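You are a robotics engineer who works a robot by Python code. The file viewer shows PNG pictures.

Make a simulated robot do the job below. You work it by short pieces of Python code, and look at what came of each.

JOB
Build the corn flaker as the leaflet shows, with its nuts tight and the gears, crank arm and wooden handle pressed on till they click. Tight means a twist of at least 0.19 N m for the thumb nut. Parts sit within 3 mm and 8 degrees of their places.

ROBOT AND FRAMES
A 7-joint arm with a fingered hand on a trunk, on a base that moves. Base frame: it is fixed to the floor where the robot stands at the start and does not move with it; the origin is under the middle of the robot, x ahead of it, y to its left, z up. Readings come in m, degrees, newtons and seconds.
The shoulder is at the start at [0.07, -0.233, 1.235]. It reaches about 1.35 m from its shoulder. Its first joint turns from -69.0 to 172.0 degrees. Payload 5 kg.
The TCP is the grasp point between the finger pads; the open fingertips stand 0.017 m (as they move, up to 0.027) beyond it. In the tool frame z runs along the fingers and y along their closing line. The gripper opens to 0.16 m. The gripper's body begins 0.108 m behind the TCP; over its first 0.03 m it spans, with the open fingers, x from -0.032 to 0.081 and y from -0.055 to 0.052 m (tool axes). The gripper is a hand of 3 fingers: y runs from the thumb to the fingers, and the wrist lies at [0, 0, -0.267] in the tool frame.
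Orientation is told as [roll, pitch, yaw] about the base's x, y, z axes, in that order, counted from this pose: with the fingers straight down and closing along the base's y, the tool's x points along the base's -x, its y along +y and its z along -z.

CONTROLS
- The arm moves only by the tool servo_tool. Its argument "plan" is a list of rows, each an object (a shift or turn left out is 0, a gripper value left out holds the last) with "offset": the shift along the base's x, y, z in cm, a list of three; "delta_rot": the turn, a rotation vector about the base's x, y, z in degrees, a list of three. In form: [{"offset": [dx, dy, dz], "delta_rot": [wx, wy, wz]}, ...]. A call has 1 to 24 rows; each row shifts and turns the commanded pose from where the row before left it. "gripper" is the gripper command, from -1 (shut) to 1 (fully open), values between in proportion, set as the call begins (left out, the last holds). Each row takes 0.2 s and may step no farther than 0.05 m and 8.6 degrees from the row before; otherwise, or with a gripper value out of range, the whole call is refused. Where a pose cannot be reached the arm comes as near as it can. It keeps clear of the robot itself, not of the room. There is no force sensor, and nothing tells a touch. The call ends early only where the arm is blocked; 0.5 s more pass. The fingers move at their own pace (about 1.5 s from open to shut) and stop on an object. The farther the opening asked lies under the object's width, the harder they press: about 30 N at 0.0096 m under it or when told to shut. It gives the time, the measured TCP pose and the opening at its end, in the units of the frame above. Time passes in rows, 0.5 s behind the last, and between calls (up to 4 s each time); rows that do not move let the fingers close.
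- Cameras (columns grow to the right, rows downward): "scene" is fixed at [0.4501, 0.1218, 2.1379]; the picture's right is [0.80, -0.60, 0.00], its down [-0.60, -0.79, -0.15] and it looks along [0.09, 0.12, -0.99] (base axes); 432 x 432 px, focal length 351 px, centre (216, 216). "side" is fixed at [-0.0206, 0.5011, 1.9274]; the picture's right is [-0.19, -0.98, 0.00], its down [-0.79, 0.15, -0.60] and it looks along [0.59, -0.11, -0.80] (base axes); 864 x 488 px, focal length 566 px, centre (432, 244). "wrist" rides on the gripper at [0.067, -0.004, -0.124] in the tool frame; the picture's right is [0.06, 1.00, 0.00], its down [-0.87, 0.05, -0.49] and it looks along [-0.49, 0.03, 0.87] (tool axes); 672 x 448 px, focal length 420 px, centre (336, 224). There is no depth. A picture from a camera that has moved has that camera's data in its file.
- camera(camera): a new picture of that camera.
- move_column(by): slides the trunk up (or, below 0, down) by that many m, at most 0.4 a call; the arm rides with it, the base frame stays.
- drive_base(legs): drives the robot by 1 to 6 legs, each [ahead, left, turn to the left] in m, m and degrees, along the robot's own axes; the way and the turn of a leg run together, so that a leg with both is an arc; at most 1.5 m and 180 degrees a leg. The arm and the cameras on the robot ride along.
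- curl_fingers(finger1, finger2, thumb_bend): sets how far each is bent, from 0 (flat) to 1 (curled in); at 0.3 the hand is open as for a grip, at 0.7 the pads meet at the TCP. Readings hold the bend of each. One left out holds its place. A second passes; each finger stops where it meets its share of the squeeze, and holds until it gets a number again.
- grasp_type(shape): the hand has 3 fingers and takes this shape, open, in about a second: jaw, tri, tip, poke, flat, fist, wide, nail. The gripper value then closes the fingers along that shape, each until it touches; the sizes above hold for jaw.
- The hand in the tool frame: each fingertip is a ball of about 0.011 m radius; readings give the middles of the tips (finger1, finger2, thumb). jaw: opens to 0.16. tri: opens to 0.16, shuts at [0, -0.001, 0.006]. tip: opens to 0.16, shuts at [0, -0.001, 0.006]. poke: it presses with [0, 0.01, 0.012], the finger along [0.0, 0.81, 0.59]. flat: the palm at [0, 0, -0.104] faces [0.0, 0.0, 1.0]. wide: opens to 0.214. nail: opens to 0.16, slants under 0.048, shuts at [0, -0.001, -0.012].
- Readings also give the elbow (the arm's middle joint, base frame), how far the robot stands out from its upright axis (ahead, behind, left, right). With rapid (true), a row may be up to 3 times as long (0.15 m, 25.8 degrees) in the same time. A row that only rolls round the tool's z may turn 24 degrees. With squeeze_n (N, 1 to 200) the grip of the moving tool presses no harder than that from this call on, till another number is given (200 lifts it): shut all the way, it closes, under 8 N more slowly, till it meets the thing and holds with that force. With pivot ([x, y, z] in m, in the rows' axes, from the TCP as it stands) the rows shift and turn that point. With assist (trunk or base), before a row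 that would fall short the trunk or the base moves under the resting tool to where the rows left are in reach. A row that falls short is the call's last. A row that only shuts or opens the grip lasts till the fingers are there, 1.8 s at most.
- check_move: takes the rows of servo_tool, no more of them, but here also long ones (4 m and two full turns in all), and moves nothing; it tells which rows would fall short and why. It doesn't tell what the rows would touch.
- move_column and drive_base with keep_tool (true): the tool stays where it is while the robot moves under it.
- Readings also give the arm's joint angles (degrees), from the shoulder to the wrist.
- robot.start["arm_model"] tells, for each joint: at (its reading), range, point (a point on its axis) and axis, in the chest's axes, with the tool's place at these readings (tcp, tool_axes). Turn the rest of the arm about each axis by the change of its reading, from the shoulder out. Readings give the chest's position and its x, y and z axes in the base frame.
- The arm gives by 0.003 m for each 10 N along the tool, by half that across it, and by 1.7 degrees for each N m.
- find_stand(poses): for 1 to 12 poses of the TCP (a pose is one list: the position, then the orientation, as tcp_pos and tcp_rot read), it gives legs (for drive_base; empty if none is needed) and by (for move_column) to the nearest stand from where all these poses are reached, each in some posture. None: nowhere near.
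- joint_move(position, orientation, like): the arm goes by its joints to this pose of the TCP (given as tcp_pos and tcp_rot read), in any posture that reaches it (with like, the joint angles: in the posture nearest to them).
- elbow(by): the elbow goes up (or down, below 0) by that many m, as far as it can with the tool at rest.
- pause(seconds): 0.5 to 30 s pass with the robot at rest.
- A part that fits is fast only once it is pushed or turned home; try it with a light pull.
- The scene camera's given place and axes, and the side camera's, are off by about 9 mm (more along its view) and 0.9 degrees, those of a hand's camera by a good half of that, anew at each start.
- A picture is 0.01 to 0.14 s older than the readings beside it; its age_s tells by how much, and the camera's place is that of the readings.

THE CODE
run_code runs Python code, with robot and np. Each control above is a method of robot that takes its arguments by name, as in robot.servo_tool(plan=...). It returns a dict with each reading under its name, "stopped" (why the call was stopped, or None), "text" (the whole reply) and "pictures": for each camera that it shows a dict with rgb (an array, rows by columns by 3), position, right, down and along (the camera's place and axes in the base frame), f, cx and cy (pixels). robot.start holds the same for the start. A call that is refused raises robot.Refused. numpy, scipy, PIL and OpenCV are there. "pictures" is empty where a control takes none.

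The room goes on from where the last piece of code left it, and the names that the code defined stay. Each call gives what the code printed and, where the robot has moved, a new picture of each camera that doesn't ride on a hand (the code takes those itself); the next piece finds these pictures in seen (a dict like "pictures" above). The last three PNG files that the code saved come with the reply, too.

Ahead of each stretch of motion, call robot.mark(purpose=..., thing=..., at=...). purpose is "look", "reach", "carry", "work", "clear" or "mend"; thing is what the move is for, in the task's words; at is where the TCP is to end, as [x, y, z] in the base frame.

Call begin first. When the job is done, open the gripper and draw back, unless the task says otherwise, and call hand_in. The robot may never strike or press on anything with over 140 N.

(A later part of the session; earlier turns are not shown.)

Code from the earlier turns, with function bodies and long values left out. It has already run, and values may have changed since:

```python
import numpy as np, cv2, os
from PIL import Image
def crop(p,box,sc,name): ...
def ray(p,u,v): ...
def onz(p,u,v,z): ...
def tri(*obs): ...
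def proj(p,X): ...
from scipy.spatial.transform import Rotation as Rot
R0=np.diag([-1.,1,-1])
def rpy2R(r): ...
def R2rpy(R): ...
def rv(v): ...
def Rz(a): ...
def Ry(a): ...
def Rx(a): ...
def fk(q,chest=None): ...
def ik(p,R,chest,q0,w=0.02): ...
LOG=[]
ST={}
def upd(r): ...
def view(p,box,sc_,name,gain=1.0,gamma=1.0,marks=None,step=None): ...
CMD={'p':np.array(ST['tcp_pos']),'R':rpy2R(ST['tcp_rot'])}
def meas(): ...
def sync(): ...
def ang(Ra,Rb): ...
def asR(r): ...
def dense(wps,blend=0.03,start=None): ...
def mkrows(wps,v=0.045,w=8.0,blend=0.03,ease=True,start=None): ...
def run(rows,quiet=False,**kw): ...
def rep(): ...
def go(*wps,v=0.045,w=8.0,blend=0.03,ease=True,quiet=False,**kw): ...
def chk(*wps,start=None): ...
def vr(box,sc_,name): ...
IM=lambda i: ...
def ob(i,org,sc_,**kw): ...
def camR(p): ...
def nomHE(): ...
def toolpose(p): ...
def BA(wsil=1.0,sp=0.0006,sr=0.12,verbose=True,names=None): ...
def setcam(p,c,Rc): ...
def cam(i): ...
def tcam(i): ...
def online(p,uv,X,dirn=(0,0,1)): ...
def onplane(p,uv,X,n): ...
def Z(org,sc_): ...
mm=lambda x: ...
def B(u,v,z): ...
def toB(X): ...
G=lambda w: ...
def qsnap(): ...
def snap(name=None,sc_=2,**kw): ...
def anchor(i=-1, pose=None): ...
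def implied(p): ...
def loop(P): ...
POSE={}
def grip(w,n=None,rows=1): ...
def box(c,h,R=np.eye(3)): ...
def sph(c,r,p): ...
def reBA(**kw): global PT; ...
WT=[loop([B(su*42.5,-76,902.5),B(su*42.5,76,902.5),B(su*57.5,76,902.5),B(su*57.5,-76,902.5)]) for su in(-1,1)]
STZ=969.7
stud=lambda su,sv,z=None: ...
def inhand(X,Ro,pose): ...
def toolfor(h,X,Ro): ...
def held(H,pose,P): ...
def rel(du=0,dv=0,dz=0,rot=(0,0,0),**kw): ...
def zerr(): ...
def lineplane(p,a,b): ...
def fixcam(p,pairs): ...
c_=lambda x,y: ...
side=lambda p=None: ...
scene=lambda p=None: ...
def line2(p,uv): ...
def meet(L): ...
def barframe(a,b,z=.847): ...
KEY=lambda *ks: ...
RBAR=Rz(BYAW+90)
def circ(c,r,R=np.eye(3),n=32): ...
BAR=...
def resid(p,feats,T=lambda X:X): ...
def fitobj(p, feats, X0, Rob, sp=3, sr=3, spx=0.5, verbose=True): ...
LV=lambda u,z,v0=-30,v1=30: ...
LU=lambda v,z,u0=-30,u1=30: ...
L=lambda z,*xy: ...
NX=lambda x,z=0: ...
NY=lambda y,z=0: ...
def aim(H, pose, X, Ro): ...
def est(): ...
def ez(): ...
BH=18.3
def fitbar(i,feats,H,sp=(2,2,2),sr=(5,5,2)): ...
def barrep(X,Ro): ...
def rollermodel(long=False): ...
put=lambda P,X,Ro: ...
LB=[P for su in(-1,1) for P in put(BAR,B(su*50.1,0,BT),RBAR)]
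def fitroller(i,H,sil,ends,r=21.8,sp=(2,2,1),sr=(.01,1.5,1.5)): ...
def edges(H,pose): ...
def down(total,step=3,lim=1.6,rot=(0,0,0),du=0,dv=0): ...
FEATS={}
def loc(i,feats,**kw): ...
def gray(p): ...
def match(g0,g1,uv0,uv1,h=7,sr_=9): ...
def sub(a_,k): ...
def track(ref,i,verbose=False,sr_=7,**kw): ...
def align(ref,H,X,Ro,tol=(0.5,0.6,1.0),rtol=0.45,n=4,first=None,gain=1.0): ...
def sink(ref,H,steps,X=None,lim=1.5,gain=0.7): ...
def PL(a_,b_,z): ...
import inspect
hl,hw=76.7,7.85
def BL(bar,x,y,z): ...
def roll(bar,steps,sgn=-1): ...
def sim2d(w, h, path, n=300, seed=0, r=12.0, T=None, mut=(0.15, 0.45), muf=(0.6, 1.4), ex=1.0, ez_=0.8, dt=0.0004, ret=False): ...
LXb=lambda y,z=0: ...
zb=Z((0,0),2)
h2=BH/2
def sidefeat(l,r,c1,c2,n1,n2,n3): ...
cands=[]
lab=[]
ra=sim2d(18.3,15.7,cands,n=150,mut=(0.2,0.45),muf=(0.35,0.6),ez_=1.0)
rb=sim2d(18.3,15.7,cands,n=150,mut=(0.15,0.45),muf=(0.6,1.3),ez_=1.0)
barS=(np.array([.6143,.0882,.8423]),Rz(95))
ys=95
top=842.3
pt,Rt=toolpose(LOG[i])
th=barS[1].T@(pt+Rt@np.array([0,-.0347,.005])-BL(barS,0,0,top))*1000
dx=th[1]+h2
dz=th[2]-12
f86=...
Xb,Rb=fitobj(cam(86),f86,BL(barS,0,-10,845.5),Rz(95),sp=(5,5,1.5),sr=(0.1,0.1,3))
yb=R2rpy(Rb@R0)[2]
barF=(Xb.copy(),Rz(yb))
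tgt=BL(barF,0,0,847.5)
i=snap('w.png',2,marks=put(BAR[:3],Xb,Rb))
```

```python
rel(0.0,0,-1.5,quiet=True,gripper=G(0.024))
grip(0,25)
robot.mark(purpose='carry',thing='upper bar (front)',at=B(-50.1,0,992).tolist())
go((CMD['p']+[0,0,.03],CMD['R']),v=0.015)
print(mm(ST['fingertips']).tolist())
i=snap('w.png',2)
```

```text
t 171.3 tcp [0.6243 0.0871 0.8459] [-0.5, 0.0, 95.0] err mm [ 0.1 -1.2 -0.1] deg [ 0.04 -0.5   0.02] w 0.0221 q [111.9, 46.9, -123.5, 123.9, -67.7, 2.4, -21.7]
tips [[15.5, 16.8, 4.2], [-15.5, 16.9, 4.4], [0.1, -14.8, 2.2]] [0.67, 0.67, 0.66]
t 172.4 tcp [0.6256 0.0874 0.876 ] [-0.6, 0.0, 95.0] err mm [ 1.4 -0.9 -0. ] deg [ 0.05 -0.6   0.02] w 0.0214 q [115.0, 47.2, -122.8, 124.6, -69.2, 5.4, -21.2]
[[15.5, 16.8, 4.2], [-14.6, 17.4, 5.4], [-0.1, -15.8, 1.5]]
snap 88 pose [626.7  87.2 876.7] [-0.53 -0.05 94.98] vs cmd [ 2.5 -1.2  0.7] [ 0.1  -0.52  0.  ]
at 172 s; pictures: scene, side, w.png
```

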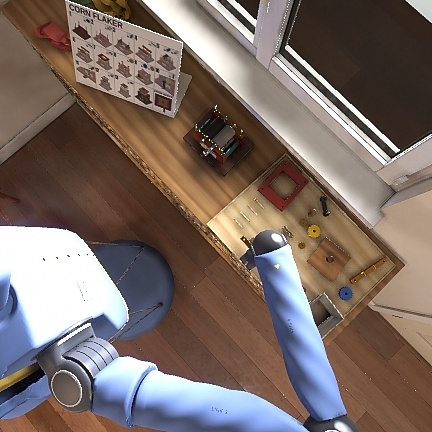

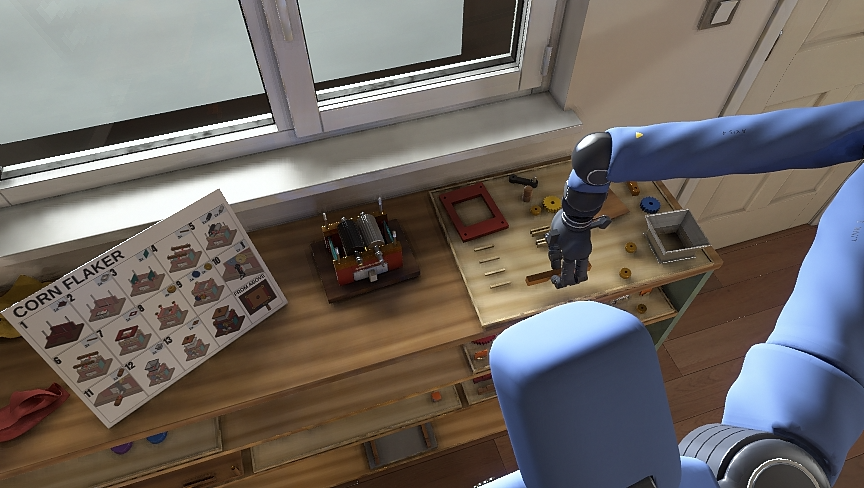

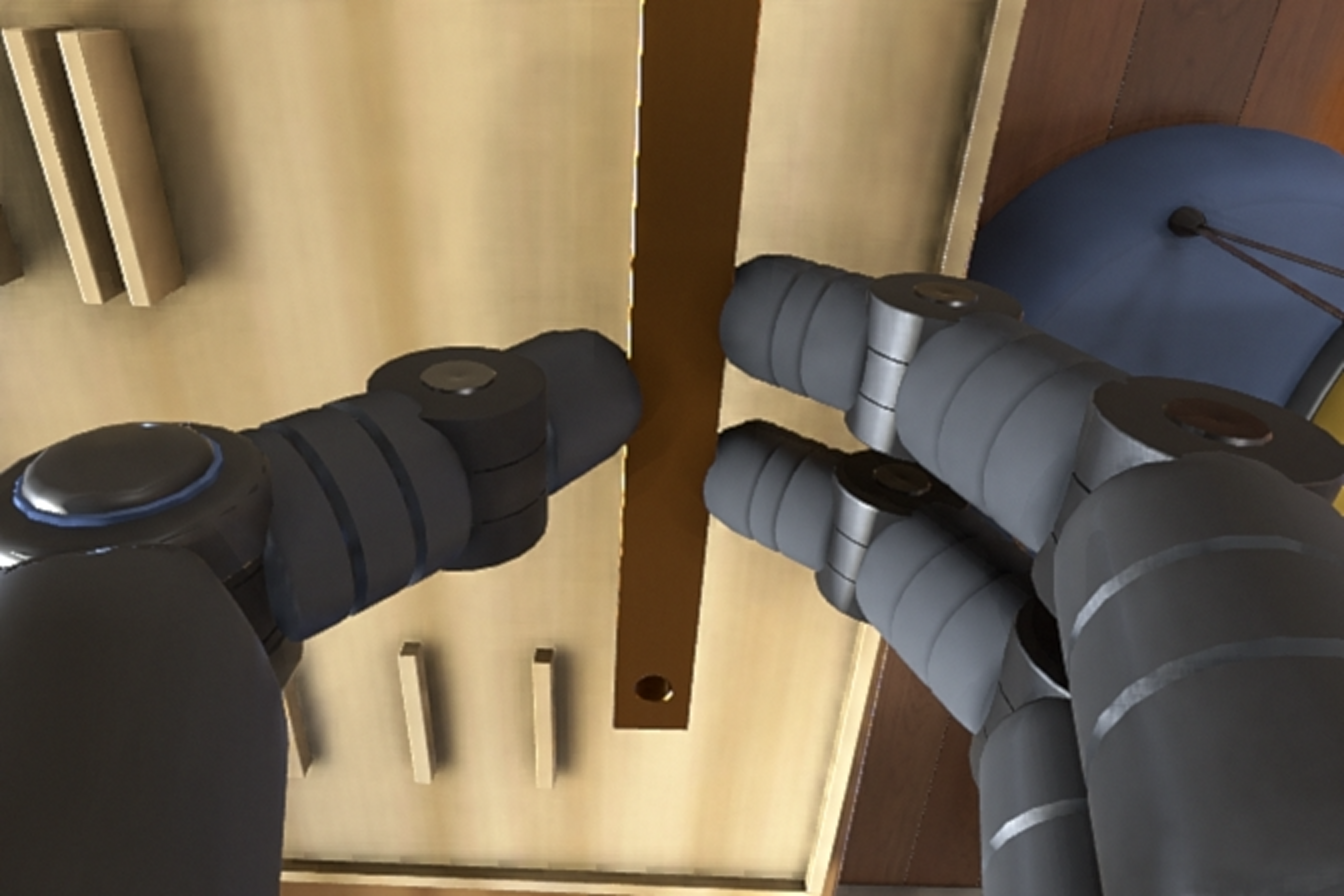

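```python
print(ST['text'] if 'text' in ST else ST)
f88=[(LXb(-hw),[zb(641,5),zb(634,200),zb(630,310),zb(620,560)]),(LXb(hw),[zb(762,5),zb(739,240),zb(720,410),zb(696,640)]),((hl,-hw,0),zb(613,727)),((hl,hw,0),zb(687,729)),((64.4,0,0),zb(654,688))]
POSE[88]=toolpose(LOG[88]);pt,Rt=POSE[88]
H0=(np.array([0,0,.001]),rpy2R([0,0,95]).T@Rz(95))
Xh,Rh=fitobj(cam(88),f88,pt+Rt@H0[0],Rt@H0[1],sp=(2,2,3),sr=(3,3,2));H=inhand(Xh,Rh,(pt,Rt));print(mm(H[0]),Rot.from_matrix(H0[1].T@H[1]).as_rotvec(degrees=True))
view(cam(88),(270,110,430,290),6,'a.png',gamma=0.7)
```

```text
{'stopped': None, 'clock': 172.4, 'tcp_pos': [0.6256, 0.0874, 0.876], 'tcp_rot': [-0.6, 0.0, 95.0], 'grip_width': 0.0214, 'shape': 'jaw', 'bend': [0.67, 0.67, 0.66], 'fingertips': [[0.0155, 0.0168, 0.0042], [-0.0146, 0.0174, 0.0054], [-0.0001, -0.0158, 0.0015]], 'joint angles': [115.0, 47.2, -122.8, 124.6, -69.2, 5.4, -21.2], 'elbow': [0.4452, -0.272, 1.3868], 'trunk travel left (down, up)': [-0.625, 0.315], 'robot x, y, heading': [0.0027, 0.3549, 0.2], 'stands out': [0.7, 0.28, 0.28, 0.725], 'chest position': [0.0037, 0.347, 1.2338], 'chest axes': [[1.0, 0.0019, -0.0042], [-0.0018, 1.0, 0.0044], [0.0042, -0.0044, 1.0]], 'arm_model': {'at': [129.93, 52.64, -121.68, 109.57, -83.83, 21.92, 51.53], 'range': [[-66.0, 170.0], [-23.0, 147.0], [-147.0, 147.0], [2.0, 144.0], [-84.0, 84.0], [-115.0, 115.0], [-172.0, 172.0]], 'point': [[0.0652, -0.1392, 0.0015], [0.0652, -0.2272, 0.0019], [0.1434, -0.3608, 0.0685], [0.358, -0.653, 0.225], [0.6614, -0.3555, 0.1962], [0.6894, -0.3782, 0.1091], [0.6898, -0.3787, 0.0541]], 'axis': [[0.0, -1.0, 0.0049], [0.6448, -0.0037, -0.7644], [0.4639, -0.7929, 0.3952], [-0.2295, 0.3232, 0.9181], [0.7236, -0.5741, 0.3831], [0.6224, 0.7827, -0.0029], [0.0065, -0.0088, -0.9999]], 'slides': [False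, False, False, False, False, False, False], 'tcp': [0.6912, -0.3806, -0.1576], 'tool_axes': [[-1.0, 0.0003, -0.0065], [0.0004, 1.0, -0.0088], [0.0065, -0.0088, -0.9999]]}, "joints allow a turn about the tool's z of": [190.0, -150.0]}
fit corr [ 1.2   1.43  0.97 -1.01  1.54  0.12] res [ 0.2 -0.1 -0.2 -0.   0.2 -0.5  0.2  0.2  0.3  0.1  0.   0.2 -0.3 -0.3]
[-1.2  1.4  0. ] [-1.0107  1.535   0.1162]
at 172 s; pictures: a.png
```

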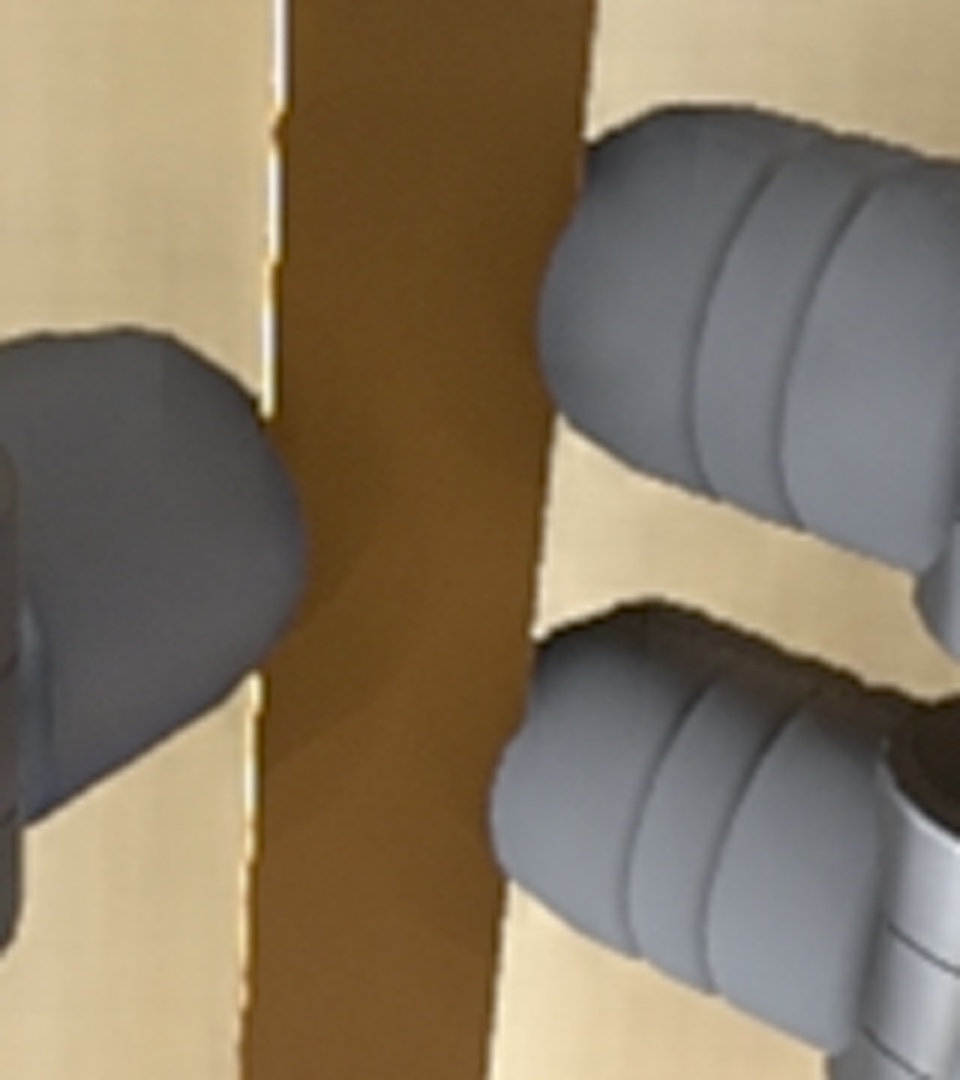

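```python
anchor(88)
H=(H[0],H0[1]@rv([0,0.8,0.1]))
Xt=B(-50.1,0,STZ+BH+5)
pT,RT=toolfor(H,Xt,RBAR);print(mm(pT),R2rpy(RT))
go((np.array([.64,.14,.96]),96),(B(-55,-130,1015),RT),(pT+[0,0,.015],RT),(pT,RT),v=0.04,blend=0.04)
i=snap('w.png',2)
print(mm(ST['fingertips']).tolist())
print(sorted(FEATS.keys()));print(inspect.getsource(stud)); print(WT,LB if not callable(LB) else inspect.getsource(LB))
```

```text
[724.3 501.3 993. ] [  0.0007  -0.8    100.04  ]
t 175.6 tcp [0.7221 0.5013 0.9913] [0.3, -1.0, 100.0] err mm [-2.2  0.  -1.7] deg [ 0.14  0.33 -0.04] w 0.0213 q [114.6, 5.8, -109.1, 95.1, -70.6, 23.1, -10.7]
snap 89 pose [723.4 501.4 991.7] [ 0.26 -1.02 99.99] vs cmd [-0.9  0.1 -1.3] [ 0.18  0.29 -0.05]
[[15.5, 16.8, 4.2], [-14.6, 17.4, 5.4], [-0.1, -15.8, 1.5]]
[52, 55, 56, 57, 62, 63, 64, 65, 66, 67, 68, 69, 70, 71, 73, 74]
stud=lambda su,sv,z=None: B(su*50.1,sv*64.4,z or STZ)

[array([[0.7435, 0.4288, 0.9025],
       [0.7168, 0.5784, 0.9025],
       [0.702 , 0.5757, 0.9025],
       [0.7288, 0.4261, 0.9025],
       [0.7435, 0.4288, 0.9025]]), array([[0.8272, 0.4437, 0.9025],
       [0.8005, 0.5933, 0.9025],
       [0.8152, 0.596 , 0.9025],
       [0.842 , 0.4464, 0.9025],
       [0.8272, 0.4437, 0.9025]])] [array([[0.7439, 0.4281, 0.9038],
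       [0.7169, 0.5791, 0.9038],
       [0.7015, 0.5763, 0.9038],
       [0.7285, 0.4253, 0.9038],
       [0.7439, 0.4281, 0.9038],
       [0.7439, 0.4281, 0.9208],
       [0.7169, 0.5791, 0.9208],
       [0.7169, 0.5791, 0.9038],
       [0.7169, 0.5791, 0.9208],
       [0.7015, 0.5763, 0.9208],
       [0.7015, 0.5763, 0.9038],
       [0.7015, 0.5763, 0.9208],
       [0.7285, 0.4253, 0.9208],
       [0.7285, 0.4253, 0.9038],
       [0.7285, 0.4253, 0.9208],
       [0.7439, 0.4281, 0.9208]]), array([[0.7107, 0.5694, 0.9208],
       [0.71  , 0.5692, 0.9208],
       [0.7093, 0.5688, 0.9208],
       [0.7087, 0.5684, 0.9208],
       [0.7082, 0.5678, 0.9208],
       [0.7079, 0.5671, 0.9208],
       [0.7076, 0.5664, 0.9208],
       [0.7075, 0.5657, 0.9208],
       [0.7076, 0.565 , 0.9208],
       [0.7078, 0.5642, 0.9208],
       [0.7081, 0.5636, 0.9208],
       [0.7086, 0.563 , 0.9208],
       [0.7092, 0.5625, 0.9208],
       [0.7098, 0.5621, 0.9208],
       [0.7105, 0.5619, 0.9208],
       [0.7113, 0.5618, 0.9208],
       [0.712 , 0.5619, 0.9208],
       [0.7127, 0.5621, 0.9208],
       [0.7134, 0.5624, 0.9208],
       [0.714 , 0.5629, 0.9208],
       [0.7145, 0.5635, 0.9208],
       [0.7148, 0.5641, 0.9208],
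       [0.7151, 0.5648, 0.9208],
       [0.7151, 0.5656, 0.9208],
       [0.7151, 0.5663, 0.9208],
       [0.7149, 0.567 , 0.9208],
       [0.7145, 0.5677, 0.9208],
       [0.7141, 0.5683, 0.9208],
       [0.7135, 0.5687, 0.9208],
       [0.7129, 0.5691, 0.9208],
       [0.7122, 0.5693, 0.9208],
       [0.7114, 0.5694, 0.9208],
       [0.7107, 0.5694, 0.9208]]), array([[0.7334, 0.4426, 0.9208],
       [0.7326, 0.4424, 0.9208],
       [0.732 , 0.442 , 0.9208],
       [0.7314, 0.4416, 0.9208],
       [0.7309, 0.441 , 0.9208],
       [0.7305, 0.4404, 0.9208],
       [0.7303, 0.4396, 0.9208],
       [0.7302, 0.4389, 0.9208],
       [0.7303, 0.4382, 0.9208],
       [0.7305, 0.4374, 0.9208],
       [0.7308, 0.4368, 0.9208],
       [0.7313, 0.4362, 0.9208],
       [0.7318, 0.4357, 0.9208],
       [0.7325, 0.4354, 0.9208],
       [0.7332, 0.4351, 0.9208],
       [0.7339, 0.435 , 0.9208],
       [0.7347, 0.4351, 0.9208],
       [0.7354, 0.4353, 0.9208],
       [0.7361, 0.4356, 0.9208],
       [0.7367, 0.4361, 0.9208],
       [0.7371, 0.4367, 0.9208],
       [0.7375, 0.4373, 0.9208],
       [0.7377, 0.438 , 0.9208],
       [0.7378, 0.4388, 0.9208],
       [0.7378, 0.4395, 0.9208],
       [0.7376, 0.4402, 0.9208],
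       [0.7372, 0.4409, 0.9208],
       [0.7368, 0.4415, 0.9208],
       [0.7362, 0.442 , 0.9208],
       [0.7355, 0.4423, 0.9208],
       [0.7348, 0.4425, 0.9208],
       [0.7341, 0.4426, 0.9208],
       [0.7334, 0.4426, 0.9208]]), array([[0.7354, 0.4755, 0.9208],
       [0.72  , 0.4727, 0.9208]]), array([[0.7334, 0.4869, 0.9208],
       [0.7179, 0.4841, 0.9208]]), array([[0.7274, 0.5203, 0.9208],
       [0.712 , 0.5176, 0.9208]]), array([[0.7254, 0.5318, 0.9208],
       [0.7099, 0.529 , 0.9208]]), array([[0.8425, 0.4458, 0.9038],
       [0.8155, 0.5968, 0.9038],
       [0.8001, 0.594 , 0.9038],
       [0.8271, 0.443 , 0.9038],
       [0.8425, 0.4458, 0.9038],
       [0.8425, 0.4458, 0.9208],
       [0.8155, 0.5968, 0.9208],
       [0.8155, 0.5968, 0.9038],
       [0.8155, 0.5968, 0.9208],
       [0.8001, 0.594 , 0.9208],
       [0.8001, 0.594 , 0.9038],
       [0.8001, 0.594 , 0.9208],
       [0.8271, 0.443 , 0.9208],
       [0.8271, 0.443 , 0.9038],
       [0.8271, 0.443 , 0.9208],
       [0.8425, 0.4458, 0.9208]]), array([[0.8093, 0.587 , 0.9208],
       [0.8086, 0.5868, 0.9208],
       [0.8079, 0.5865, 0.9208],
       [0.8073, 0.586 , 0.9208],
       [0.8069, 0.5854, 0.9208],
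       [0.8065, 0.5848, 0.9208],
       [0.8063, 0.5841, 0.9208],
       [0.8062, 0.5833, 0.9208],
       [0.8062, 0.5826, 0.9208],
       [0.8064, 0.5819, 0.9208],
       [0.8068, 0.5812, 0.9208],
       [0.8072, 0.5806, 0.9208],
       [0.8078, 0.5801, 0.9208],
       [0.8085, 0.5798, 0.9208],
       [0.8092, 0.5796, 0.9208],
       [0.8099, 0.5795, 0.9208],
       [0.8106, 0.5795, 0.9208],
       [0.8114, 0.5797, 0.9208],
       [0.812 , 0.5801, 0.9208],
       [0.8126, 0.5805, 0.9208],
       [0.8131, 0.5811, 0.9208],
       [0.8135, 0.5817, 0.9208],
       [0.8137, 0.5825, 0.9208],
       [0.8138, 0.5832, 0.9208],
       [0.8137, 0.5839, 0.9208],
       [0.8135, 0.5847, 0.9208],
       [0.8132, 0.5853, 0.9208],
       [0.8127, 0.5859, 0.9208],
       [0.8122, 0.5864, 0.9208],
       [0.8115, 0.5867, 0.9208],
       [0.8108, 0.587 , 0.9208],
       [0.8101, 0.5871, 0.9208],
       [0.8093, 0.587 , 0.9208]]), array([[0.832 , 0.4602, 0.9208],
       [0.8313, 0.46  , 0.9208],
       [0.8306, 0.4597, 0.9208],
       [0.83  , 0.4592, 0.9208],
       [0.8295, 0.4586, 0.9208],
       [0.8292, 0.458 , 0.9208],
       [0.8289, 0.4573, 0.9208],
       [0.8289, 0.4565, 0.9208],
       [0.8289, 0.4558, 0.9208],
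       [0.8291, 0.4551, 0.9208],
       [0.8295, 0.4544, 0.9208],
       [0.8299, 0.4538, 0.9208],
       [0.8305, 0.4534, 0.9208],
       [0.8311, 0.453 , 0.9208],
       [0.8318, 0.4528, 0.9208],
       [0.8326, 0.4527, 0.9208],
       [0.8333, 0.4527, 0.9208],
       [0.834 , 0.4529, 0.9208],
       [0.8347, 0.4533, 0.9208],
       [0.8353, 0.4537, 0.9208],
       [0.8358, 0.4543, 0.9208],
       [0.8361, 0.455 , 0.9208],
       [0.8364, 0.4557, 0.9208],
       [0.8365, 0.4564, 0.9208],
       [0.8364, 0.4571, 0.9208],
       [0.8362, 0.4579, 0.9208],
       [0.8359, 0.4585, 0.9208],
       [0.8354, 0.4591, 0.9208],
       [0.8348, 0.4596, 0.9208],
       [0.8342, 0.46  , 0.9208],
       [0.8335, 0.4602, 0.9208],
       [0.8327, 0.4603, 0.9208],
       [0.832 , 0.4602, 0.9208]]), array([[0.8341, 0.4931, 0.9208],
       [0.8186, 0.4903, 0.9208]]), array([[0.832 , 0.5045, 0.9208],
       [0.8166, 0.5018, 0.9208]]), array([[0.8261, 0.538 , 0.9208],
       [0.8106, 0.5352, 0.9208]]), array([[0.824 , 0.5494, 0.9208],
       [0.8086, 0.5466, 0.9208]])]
at 176 s; pictures: scene, side, w.png
```

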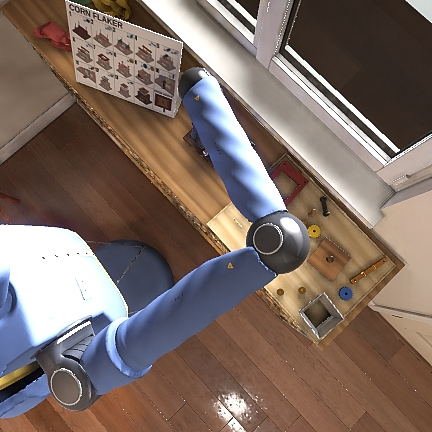

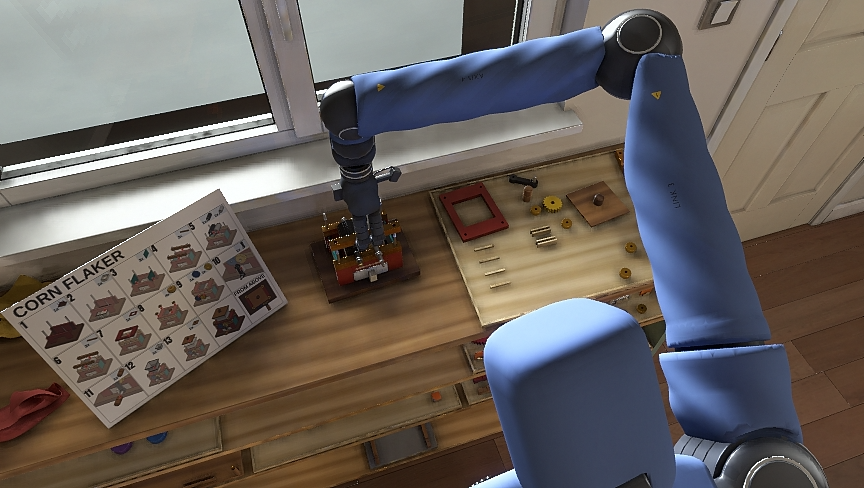

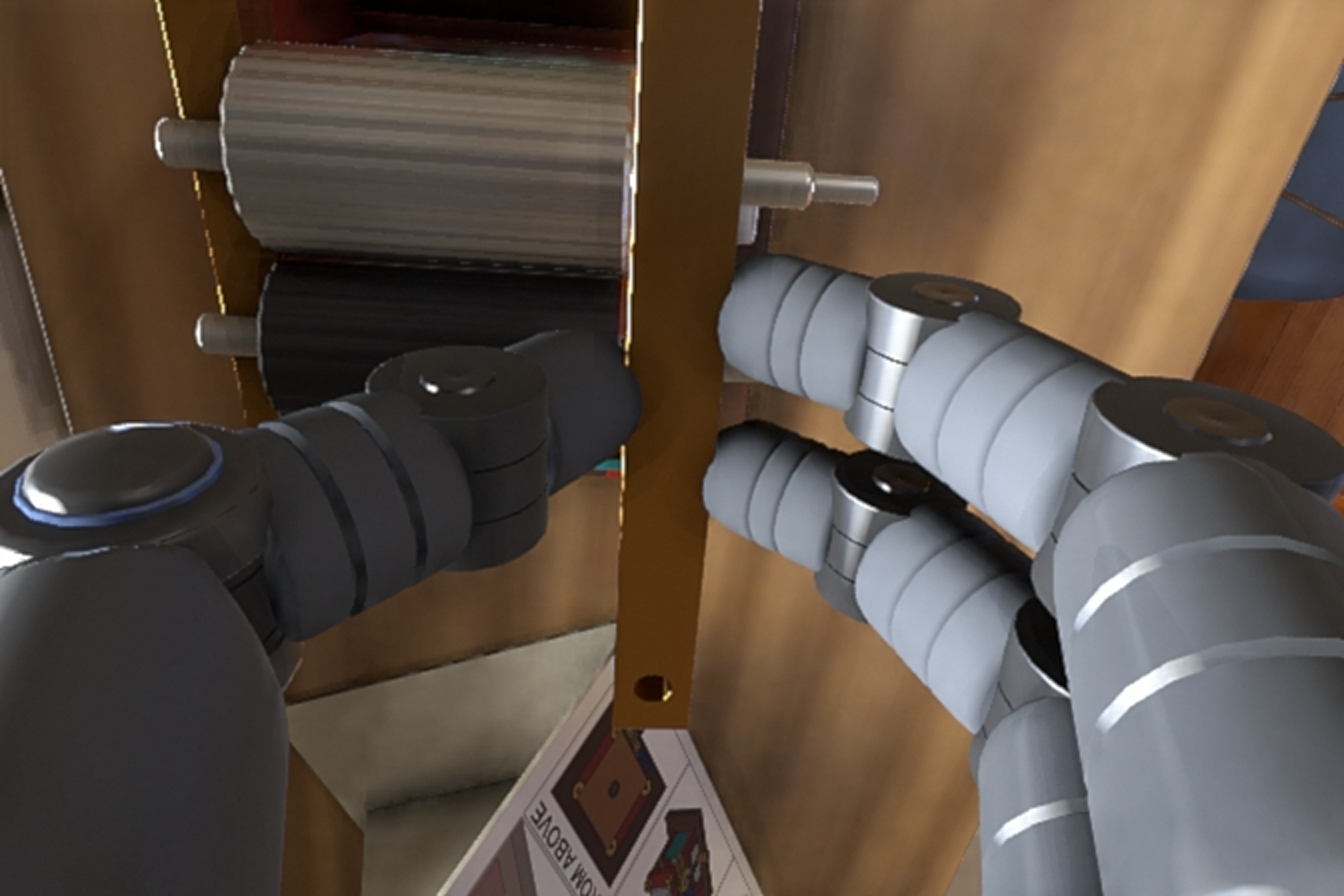

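```python
for k in (74,71,57): print(k,[(toB(np.array(f[0])).tolist(),np.round(f[1],1).tolist()) for f in FEATS[k]])
ZA=921.
M=[np.array(LV(57.95,920.8,-76,76)),np.array(LV(-42.25,920.8,-76,76)),np.array(LV(-85,840.4,-109,109)),np.array(LU(-23,ZA,-95.8,70)),np.array(LU(23,ZA,-76.8,70))]
a=view(cam(89),(60,0,220,220),5,None,gamma=0.7,marks=M);b=view(cam(89),(290,0,450,220),5,None,gamma=0.7,marks=M)
Image.fromarray(np.hstack([a,b])).save('a.png')
a=view(cam(89),(60,0,220,220),5,None,gamma=0.7);b=view(cam(89),(290,0,450,220),5,None,gamma=0.7)
Image.fromarray(np.hstack([a,b])).save('b.png')
```

```text
74 [([-239.9, -281.4, 846.8], [137.9, 188.5]), ([-249.4, -408.9, 846.4], [524.6, 209.5])]
71 [([50.1, 64.4, 969.7], [180.3, 433.6]), ([50.1, -64.4, 969.7], [114.9, 72.2]), ([-50.1, -64.4, 969.7], [560.4, 105.6])]
57 [([50.1, 64.4, 969.7], [184.2, 309.7]), ([-50.1, 64.4, 969.7], [469.0, 339.6]), ([[45.0, -28.6, 920.8], [55.0, -28.6, 920.8]], [216.0, 13.4]), ([[45.0, -28.6, 920.8], [55.0, -28.6, 920.8]], [500.6, 38.6]), ([[45.0, -17.0, 920.8], [55.0, -17.0, 920.8]], [217.7, 47.7]), ([[45.0, -17.0, 920.8], [55.0, -17.0, 920.8]], [495.5, 72.9]), ([[-42.6, -30.0, 920.8], [-42.6, 30.0, 920.8]], [487.4, 3.2]), ([[-42.6, -30.0, 920.8], [-42.6, 30.0, 920.8]], [467.7, 86.6]), ([[-42.6, -30.0, 920.8], [-42.6, 30.0, 920.8]], [460.4, 123.5]), ([[57.3, -30.0, 920.8], [57.3, 30.0, 920.8]], [197.3, 70.1]), ([[57.3, -30.0, 920.8], [57.3, 30.0, 920.8]], [200.9, 119.4])]
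at 176 s; pictures: a.png, b.png
```

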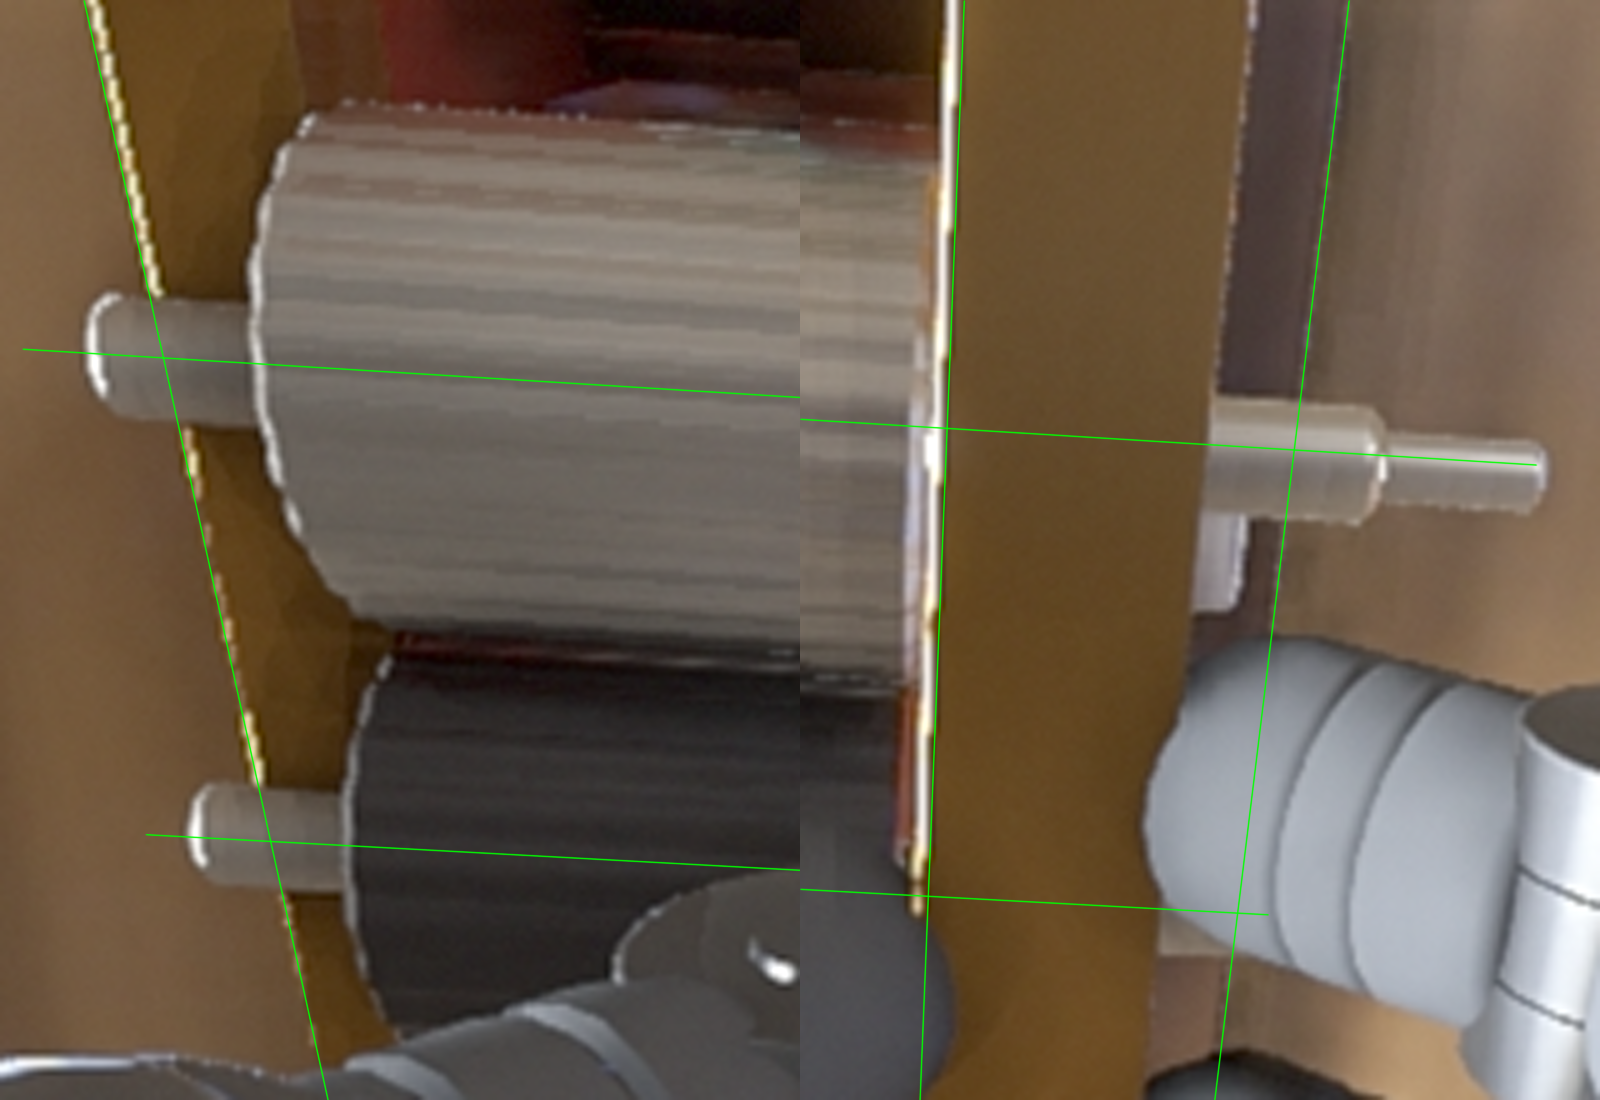

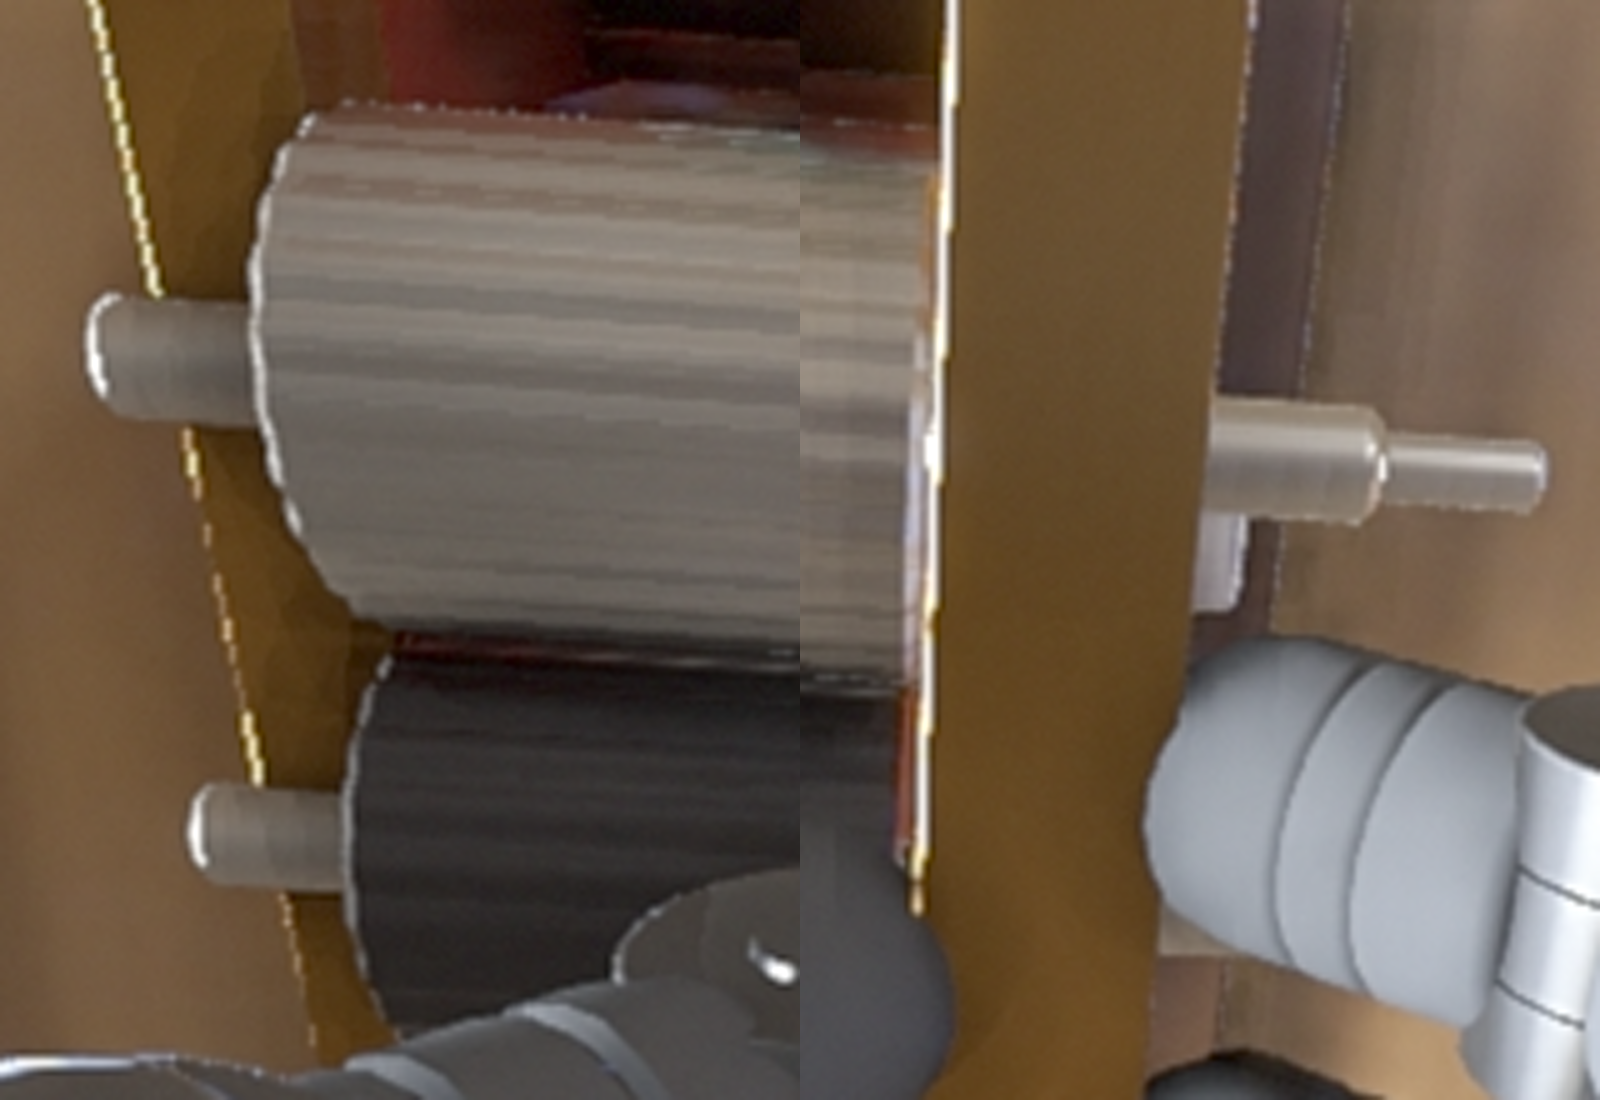

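```python
zl=Z((60,0),5);zr=lambda x,y:Z((290,0),5)(x-800,y)
F89=[(LV(57.4,920.8),[zl(95,5),zl(155,280),zl(192,450),zl(255,760),zl(312,1040)]),(LU(-23,ZA),[zl(200,362.5),zr(1280,458.5),zr(1480,473.5)]),(LU(23,ZA),zl(300,839)),(LV(-85,840.4),[zr(1345,20),zr(1305,380),zr(1280,580)])]
ps=loc(89,F89)
# bar in the hand: from the picture before closing, then refined
f87=[(LXb(-hw),[zb(651,5),zb(641,200),zb(630,400),zb(622,560)]),(LXb(hw),[zb(770,5),zb(745,230),zb(724,420),zb(700,640)]),((hl,-hw,0),zb(616,719)),((hl,hw,0),zb(690,722)),((64.4,0,0),zb(656,679))]
X7,R7=fitobj(cam(87),f87,BL(barF,0,0,845),barF[1],sp=(3,3,1.0),sr=(0.1,0.1,2))
p7,Rt7=toolpose(LOG[87]);H7=inhand(X7,R7,(p7-[0,0,.0016],Rt7));print(mm(H7[0]),Rot.from_matrix(H0[1].T@H7[1]).as_rotvec(degrees=True))
Xh,Rh=fitobj(cam(89),f88,ps[0]+ps[1]@H7[0],ps[1]@H7[1],sp=(0.5,2,1.0),sr=(2,1,2));H=inhand(Xh,Rh,ps);print(mm(H[0]),Rot.from_matrix(H0[1].T@H[1]).as_rotvec(degrees=True))
barrep(Xh,Rh)
```

```text
loc 89 corr [-0.14 -0.63  0.02 -0.07 -0.09  0.32] res [-0.  -0.2 -0.4  0.3  0.9 -0.3 -0.  -0.3  0.9  0.8 -0.4 -0.5]
fit corr [-0.83  1.6   1.51 -0.    0.01 -0.26] res [-0.   0.1  0.7  0.7 -0.2 -0.2 -0.2 -0.5 -0.2 -0.  -0.1  0.4  0.1 -0.4]
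[ 1.7  2.3 -0.3] [ 0.303   0.1668 -0.2485]
fit corr [ 0.42 -0.85  0.44 -1.13  0.24  0.31] res [ 0.3 -0.1 -0.3 -0.3  0.2 -0.4  0.3  0.5 -0.1  0.2  0.3  0.4 -0.3 -1. ]
[ 1.3  1.4 -0.8] [-0.8275  0.4052  0.0632]
holes top [[-51.0, -67.2, 991.9], [-51.5, 61.6, 993.1]] bottom [[-50.8, -67.0, 973.6], [-51.3, 61.8, 974.8]] rot [ 0.54 -0.64  0.22]
at 176 s; pictures: none, as the robot has not moved
```

```python
X7,R7=fitobj(cam(87),f87,BL(barF,0,0,845),barF[1],sp=(3,3,0.25),sr=(0.1,0.1,2))
p7,Rt7=toolpose(LOG[87]);H7=inhand(X7,R7,(p7-[0,0,.0016],Rt7));print(mm(H7[0]),Rot.from_matrix(H0[1].T@H7[1]).as_rotvec(degrees=True))
Xh,Rh=fitobj(cam(89),f88,ps[0]+ps[1]@H7[0],ps[1]@H7[1],sp=(0.7,2,0.6),sr=(2,0.7,2));H=inhand(Xh,Rh,ps);print(mm(H[0]),Rot.from_matrix(H0[1].T@H[1]).as_rotvec(degrees=True))
barrep(Xh,Rh)
# how the same fit did on the lower bars, where the notches gave the scale
for nm,k,ft,z_ in(('80',80,None,0),):
    pass
print(aim(H,ps,B(-50.1,0,STZ+BH+3),RBAR))
```

```text
fit corr [ 0.55  1.65  0.2  -0.    0.01 -0.26] res [ 0.2  0.4  0.9  1.  -0.5 -0.5 -0.5 -0.7  0.  -0.1 -0.3  0.3  0.1 -0.2]
[0.3 2.3 1. ] [ 0.3041  0.1651 -0.2424]
fit corr [ 0.55 -0.87  0.6  -0.93  0.41  0.31] res [ 0.5  0.1 -0.1 -0.  -0.1 -0.7  0.1  0.3  0.1  0.1  0.1  0.4 -0.3 -0.7]
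[-0.2  1.4  0.4] [-0.6284  0.5741  0.0737]
holes top [[-51.0, -65.7, 990.9], [-51.5, 63.1, 991.8]] bottom [[-50.9, -65.5, 972.6], [-51.4, 63.2, 973.5]] rot [ 0.37 -0.44  0.24]
(array([ 1.1619,  1.2649, -0.3595]), array([-0.371 ,  0.4402, -0.2368]))
at 176 s; pictures: none, as the robot has not moved
```

```python
anchor(pose=ps)
Xt=B(-50.1,0,STZ+BH+3)
ref,ps=align(89,H,Xt,RBAR,tol=(0.4,0.5,1.5),rtol=0.5,n=2)
ref,ps,ok=sink(ref,H,[6,4,8],X=Xt)
print(ok);view(cam(ref),(0,0,672,448),2,'w.png');
```

```text
off [ 1.16  1.26 -0.36] [-0.37  0.44 -0.24]
  off [-0.52 -0.61 -0.64] [-0.15  0.04 -0.28]
  off [ 0.95  0.12 -1.18] [-0.21  0.12 -0.26]
  sunk 6 lag -0.3 at [-50.2  -0.7 985.9] n 9
  sunk 10 lag -0.1 at [-50.7  -0.1 982.1] n 9
  sunk 18 lag 0.1 at [-49.4   0.8 974.3] n 8
True
at 179 s; pictures: scene, side, w.png
```

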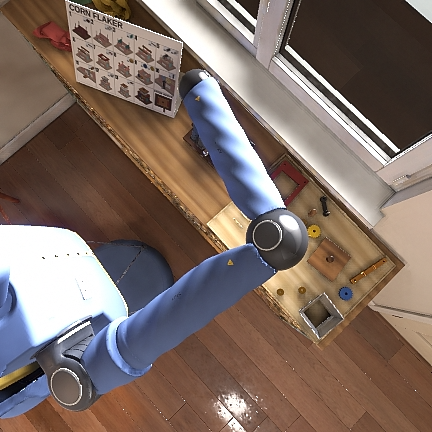

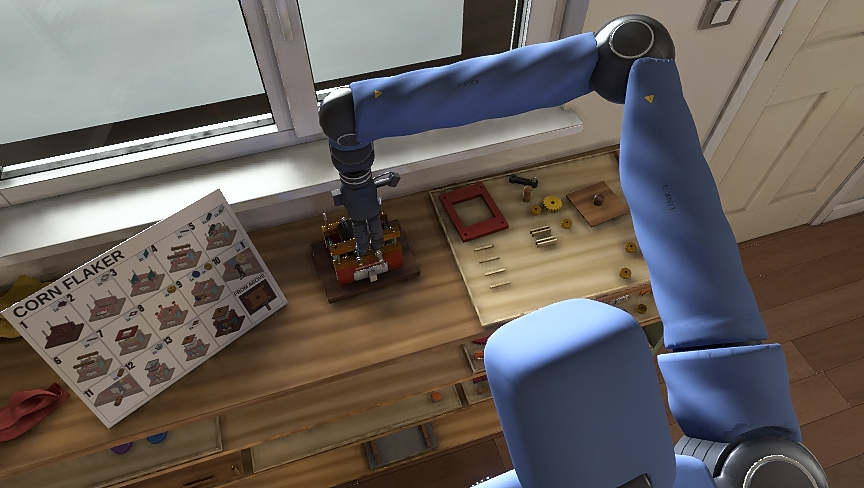

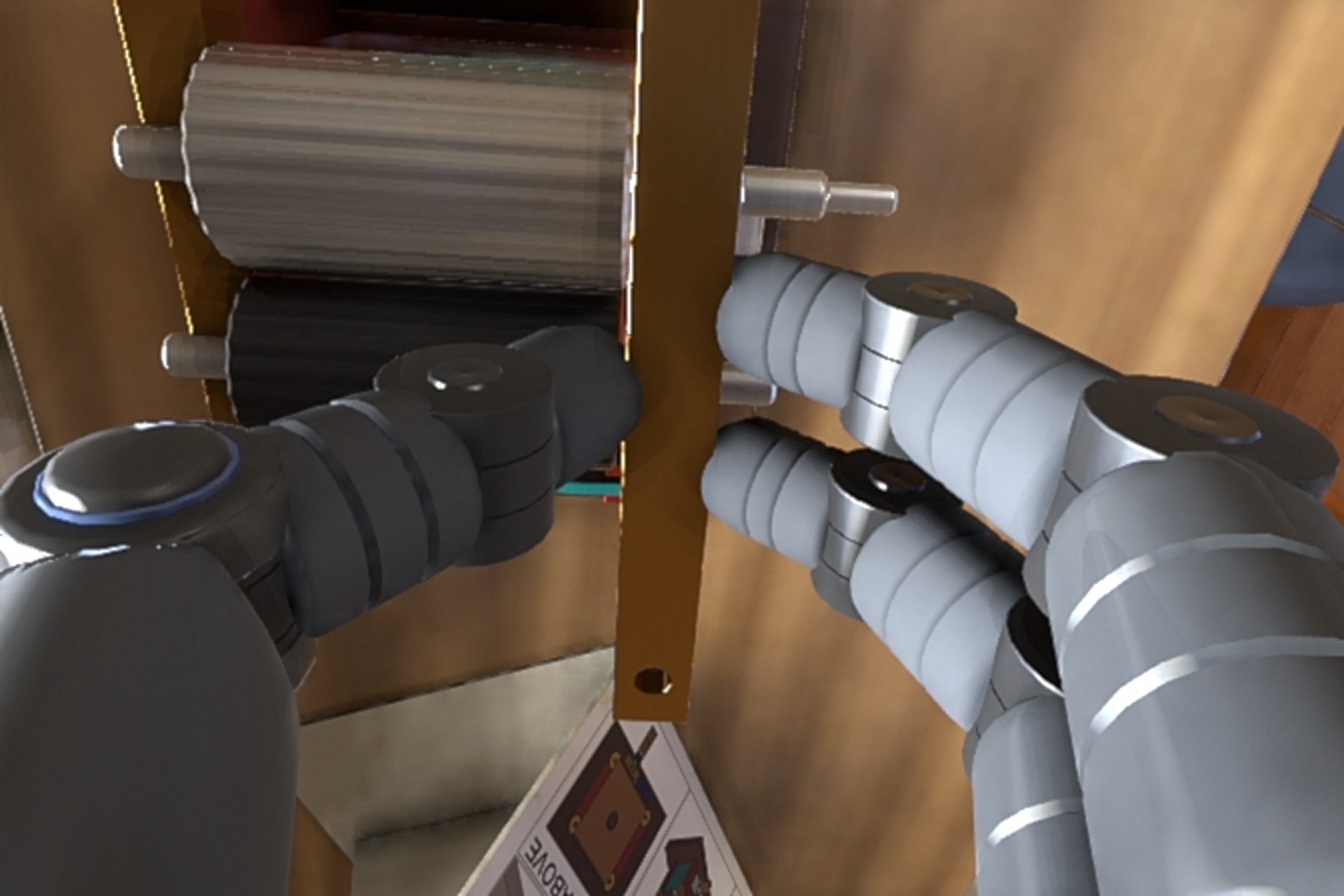

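```python
ref,ps,ok=sink(ref,H,[13,9,3],X=B(-50.1,0.6,0),lim=1.2)
print(ok,mm(ST['fingertips']).tolist());view(cam(ref),(0,0,672,448),2,'w.png');
```

```text
sunk 13 lag -4.5 at [-46.1   1.8 956.8] n 7
  sunk 22 lag -4.4 at [-48.1   1.5 947.9] n 7
  sunk 25 lag -1.5 at [-49.    0.8 947.7] n 6
True [[14.9, 16.2, 4.8], [-14.6, 16.4, 5.8], [0.4, -17.3, 2.8]]
at 181 s; pictures: scene, side, w.png
```

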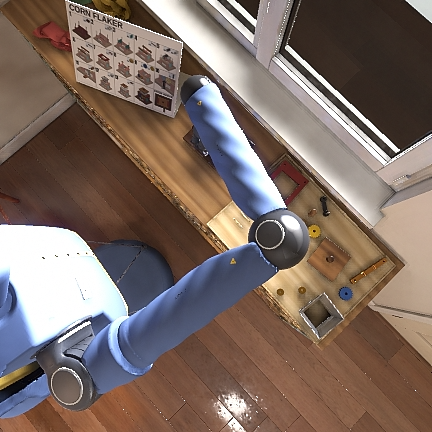

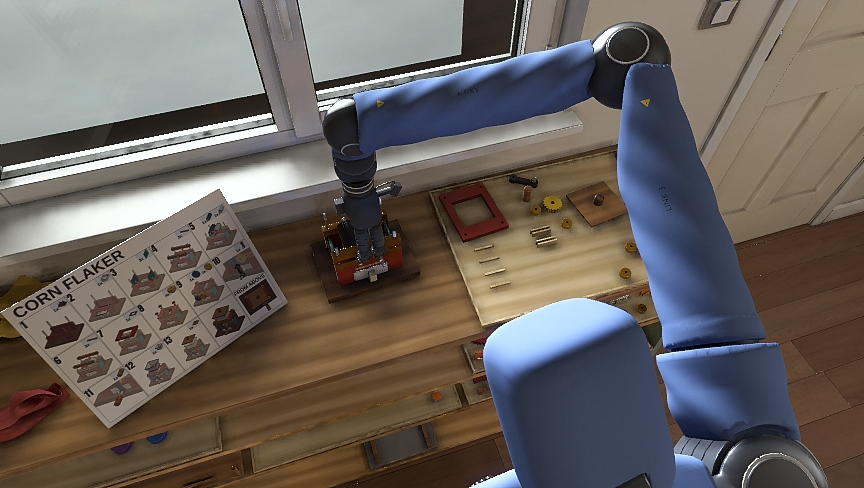

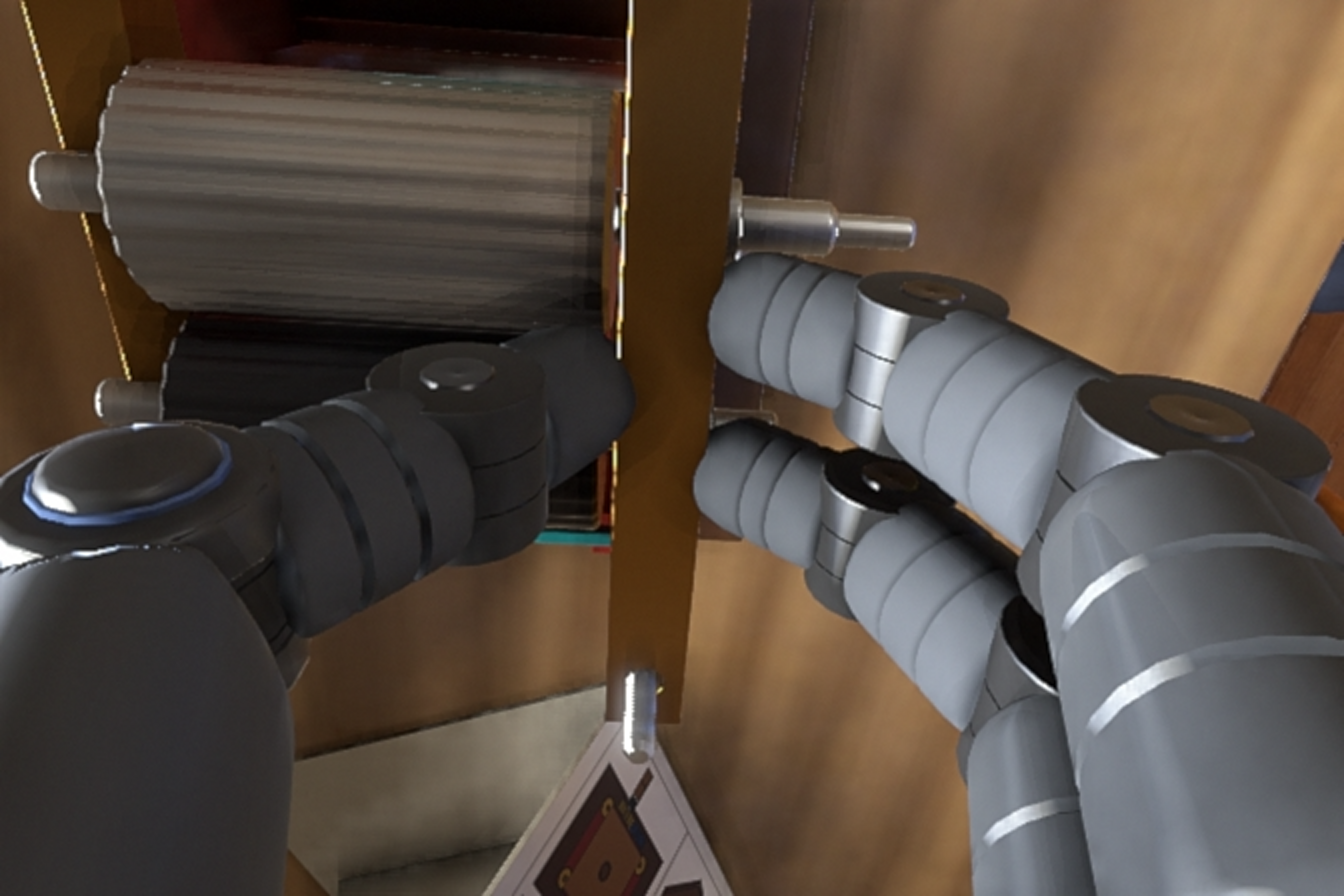

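```python
pt,Rt=toolpose(LOG[ref]);print(toB(pt),toB(CMD['p']),R2rpy(Rt))
du=-48.7-toB(CMD['p'])[0]
rel(du,0,0,quiet=True,ease=False,squeeze_n=2)
robot.mark(purpose='clear',thing='upper bar (front)',at=CMD['p'].tolist())
grip(0.026)
i=snap('w.png',2,marks=put(BAR[:3],B(-50.1,0,939.1),RBAR))
```

```text
[-50.6  -0.2 953.1] [-53.2  -1.2 949.5] [ 0.4021 -0.7852 99.947 ]
t 183.1 tcp [0.7234 0.5032 0.9514] [0.6, -0.8, 100.1] err mm [-0.9  2.   1.9] deg [ 0.    0.09 -0.23] w 0.0256 q [111.8, 5.4, -110.3, 94.7, -69.6, 20.6, -10.8]
tips [[14.8, 21.8, 6.3], [-14.5, 23.6, 5.9], [-0.1, -19.6, 2.7]] [0.64, 0.64, 0.64]
snap 98 pose [724.4 502.6 951.9] [  0.6   -0.87 100.05] vs cmd [0.1 1.4 2.4] [ 0.07  0.1  -0.28]
at 183 s; pictures: scene, side, w.png
```

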